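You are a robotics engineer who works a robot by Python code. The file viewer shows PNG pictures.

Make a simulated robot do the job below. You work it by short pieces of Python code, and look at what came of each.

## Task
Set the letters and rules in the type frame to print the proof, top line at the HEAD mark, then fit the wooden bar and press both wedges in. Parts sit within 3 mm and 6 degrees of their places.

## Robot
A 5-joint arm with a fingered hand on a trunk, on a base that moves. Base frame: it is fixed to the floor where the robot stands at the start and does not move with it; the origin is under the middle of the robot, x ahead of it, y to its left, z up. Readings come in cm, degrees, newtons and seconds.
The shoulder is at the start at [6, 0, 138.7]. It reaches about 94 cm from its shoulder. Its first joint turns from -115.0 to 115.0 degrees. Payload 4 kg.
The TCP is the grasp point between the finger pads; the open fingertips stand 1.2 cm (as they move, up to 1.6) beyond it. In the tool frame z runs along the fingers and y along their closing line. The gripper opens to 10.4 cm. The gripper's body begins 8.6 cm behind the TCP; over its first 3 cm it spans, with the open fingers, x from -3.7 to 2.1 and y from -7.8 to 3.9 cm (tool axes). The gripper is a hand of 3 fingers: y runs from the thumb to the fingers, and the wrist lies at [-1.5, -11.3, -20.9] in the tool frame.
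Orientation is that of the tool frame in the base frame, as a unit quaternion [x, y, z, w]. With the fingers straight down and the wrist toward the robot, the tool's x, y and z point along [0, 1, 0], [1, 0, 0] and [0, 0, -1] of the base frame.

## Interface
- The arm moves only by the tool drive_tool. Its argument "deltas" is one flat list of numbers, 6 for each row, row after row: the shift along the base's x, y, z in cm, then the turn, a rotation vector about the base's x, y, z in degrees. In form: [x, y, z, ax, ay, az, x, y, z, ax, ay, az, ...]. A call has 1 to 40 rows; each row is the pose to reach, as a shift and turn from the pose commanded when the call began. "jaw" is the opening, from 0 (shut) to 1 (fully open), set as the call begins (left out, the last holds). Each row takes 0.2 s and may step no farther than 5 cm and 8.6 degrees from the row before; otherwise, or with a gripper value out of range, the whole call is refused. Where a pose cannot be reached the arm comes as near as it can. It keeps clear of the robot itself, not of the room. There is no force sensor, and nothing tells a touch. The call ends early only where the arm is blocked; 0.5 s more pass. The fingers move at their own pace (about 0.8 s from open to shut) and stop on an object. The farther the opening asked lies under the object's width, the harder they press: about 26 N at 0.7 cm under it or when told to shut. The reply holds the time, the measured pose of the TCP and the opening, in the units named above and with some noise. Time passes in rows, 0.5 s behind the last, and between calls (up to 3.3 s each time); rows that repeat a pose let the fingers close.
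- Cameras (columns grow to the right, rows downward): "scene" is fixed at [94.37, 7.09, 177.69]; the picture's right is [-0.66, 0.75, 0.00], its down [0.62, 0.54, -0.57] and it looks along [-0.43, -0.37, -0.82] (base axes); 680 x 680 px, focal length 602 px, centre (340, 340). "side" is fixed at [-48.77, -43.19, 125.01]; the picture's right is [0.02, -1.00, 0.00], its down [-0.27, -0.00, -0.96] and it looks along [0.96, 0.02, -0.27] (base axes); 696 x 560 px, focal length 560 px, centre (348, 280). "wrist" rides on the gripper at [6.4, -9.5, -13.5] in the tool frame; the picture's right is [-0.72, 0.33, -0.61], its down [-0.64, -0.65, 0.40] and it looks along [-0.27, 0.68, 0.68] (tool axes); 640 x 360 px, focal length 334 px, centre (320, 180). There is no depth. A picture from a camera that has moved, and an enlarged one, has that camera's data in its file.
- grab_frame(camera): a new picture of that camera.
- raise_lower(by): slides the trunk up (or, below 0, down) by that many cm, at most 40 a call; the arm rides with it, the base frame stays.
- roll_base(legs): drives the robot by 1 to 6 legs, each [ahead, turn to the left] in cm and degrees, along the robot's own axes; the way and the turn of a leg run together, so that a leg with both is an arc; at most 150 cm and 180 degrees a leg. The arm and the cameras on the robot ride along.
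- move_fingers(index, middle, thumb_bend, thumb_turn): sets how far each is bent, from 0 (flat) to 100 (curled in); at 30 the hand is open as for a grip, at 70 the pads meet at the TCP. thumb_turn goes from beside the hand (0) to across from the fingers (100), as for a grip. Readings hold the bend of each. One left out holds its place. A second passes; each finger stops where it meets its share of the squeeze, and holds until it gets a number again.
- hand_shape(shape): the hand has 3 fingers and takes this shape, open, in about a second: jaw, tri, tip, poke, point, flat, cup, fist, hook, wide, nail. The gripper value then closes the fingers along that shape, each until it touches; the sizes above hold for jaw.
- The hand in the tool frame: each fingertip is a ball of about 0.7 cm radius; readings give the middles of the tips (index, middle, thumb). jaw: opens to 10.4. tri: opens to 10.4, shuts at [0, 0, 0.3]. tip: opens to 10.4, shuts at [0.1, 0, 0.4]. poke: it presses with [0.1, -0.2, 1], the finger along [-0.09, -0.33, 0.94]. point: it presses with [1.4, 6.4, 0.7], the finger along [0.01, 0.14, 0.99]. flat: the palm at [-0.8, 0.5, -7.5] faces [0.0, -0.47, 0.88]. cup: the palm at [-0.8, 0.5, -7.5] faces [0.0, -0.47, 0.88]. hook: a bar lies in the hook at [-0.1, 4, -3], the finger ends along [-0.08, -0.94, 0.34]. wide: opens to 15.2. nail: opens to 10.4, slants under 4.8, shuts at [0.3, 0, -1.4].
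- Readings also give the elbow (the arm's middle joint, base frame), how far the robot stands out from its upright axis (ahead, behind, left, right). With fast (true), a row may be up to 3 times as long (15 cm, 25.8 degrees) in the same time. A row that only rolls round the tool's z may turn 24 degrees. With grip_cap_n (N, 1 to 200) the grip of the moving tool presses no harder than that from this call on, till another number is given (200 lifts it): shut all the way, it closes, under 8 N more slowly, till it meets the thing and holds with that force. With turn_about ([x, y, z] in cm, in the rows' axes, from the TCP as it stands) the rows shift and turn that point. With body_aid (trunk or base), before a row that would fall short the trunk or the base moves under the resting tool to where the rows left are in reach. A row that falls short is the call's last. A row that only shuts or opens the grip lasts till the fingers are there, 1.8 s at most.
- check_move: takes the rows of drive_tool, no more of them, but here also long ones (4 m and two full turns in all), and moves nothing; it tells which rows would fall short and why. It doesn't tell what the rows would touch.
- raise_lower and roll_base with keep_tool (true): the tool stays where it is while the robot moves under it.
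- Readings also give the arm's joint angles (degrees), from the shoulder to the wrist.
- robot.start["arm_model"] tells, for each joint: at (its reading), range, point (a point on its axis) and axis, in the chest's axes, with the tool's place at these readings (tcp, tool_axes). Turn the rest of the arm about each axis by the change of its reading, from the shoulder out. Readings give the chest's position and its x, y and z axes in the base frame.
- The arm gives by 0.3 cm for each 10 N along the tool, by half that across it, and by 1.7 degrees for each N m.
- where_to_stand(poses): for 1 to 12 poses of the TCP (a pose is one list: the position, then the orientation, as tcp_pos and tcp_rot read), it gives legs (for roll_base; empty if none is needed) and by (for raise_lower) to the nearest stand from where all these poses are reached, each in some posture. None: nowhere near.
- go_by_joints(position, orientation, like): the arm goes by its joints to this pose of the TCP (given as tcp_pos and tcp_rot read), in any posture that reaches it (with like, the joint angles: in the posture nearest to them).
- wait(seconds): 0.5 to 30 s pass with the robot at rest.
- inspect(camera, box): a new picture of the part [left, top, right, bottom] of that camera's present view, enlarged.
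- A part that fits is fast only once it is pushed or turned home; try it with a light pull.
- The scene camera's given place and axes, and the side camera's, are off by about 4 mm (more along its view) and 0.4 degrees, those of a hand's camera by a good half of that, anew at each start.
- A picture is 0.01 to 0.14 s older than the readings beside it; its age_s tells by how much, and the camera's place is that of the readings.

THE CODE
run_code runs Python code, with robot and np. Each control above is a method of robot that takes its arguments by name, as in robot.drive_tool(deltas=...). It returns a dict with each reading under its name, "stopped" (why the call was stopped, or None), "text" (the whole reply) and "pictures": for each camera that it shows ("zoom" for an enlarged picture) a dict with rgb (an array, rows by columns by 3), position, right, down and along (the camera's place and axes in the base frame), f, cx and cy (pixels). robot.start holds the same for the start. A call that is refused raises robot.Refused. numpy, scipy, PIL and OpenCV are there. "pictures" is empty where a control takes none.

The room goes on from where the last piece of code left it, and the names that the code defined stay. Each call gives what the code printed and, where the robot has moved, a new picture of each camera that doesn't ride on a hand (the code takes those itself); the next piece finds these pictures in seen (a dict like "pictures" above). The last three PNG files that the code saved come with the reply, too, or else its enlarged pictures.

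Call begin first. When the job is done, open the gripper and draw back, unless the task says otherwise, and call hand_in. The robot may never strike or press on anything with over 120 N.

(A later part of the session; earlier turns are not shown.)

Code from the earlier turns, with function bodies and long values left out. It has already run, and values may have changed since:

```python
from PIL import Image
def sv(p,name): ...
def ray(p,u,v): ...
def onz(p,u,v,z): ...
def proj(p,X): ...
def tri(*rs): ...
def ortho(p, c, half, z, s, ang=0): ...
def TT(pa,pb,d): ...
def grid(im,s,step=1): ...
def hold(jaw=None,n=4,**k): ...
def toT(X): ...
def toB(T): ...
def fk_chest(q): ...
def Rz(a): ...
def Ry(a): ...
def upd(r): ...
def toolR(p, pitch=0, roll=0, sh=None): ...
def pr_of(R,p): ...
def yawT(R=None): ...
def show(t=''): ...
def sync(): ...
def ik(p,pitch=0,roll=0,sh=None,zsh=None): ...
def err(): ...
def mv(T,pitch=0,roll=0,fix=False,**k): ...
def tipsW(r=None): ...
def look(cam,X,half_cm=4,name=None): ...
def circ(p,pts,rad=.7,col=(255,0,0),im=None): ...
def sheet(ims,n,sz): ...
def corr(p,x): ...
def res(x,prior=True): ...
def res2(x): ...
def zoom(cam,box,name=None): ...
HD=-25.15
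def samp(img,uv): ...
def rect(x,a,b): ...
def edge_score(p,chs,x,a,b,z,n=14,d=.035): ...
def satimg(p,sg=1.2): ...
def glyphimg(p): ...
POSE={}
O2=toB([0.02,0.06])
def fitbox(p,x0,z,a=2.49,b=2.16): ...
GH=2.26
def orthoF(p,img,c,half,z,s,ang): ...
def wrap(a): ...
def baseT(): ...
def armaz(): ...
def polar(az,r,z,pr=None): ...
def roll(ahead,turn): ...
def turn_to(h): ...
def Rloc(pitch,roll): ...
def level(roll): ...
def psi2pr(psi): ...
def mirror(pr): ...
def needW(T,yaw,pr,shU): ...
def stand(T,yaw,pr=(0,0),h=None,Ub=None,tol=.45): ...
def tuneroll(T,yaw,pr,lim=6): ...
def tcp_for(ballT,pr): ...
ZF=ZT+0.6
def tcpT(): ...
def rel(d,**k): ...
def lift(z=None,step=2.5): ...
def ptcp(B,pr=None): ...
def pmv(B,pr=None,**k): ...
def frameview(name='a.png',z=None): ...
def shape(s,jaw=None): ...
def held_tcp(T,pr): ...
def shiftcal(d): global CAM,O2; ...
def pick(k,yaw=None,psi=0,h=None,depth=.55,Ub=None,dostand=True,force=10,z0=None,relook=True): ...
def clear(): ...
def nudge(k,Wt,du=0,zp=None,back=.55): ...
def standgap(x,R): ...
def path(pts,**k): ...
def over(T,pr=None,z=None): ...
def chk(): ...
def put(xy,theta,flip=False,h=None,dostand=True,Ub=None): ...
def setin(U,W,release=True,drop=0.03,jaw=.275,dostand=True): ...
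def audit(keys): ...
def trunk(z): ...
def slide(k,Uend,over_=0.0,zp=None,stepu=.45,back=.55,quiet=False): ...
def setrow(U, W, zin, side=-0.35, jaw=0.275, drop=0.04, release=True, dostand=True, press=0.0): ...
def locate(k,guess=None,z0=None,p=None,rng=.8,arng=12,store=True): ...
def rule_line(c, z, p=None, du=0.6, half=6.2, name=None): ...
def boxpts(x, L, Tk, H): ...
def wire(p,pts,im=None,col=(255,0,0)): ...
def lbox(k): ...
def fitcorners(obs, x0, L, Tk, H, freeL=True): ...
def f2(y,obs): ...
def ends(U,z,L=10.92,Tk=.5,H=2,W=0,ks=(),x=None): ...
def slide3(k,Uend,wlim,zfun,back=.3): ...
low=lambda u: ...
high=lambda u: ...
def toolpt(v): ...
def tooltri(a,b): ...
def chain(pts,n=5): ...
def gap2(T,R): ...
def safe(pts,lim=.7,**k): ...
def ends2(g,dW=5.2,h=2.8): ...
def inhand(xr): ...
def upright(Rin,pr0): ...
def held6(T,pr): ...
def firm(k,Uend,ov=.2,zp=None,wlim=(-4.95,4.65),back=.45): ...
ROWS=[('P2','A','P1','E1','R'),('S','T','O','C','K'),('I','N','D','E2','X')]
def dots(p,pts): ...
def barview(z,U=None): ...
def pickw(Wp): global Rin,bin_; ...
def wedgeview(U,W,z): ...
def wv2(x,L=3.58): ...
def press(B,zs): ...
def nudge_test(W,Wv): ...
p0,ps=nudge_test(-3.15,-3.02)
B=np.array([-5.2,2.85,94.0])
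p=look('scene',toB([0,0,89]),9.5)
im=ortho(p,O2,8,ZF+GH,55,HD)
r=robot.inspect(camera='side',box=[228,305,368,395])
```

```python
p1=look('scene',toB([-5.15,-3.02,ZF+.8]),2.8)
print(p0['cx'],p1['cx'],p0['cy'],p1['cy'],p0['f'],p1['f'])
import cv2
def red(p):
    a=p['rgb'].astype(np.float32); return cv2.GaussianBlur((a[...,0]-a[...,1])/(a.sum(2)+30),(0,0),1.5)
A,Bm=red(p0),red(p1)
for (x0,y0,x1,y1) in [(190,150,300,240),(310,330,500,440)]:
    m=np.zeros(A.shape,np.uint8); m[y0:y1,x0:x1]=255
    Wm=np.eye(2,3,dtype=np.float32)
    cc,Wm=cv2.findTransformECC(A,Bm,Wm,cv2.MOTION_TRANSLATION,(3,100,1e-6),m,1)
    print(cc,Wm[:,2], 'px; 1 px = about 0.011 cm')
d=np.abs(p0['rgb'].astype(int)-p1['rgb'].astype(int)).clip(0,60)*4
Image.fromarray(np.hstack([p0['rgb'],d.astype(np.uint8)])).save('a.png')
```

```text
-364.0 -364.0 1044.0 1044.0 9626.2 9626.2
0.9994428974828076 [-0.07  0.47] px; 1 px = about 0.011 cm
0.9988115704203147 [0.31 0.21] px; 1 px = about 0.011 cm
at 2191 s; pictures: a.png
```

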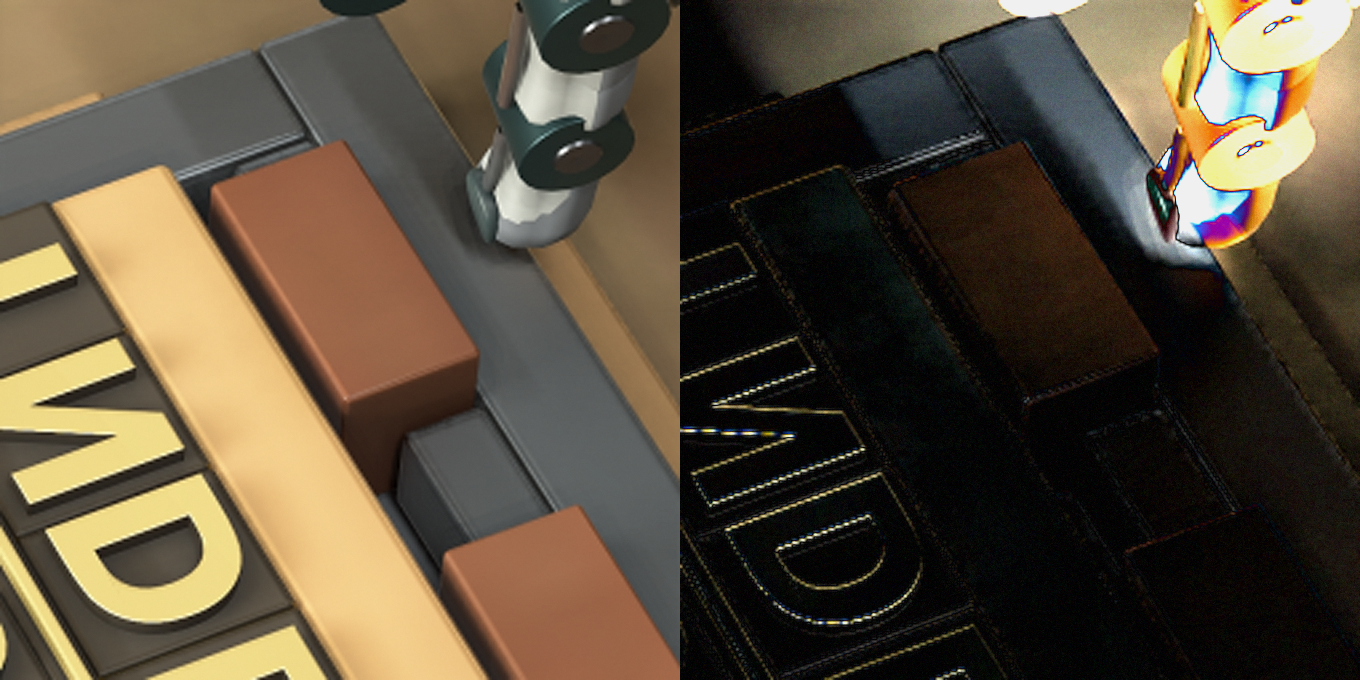

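```python
lift(112); shape('jaw',1.0); upd(robot.wait(seconds=2)); show()
frameview('a.png'); audit(['F','Q','B','G'])
```

```text
tcpT [ -6.01 -26.31 112.08] yaw -26.4 pitch -0.2 roll -0.3 q [-63.3  24.7 121.4  -2.8  -0.3] base [-52.89   1.61 130.96] -90.0 w 10.29 t 2198.2
F [ 0.    0.   -0.02] 0.97 | Q [0.01 0.   0.06] 0.96 | B [0.01 0.01 0.02] 0.97 | G [ 0.01  0.   -0.14] 0.97 |
at 2198 s; pictures: scene, side, a.png
```

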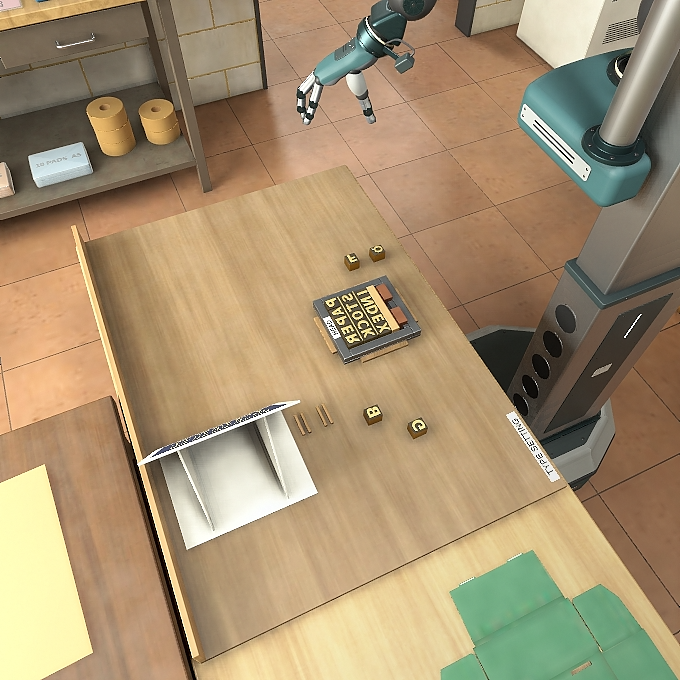

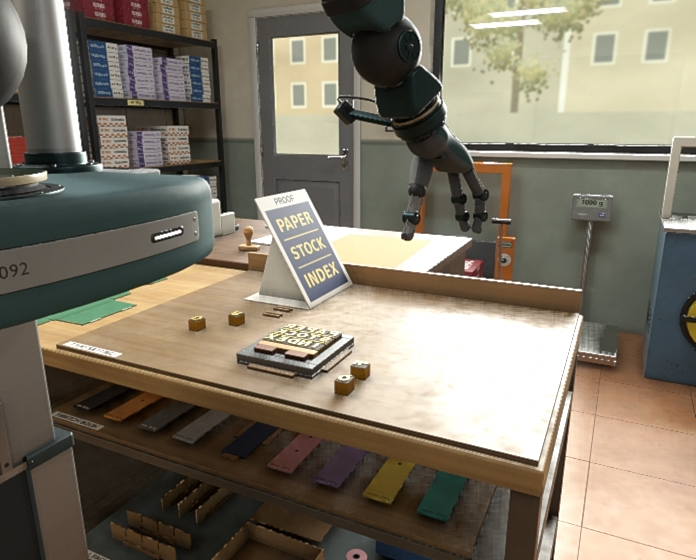

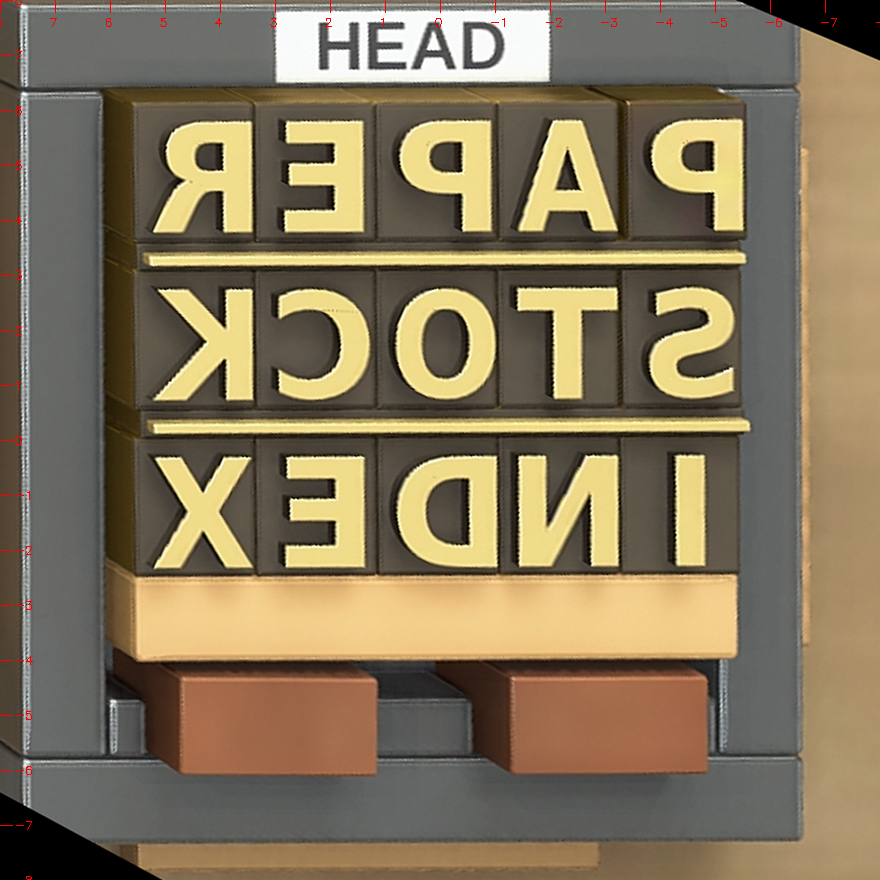

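Request:
hand_in()

```text
Handed in.
```

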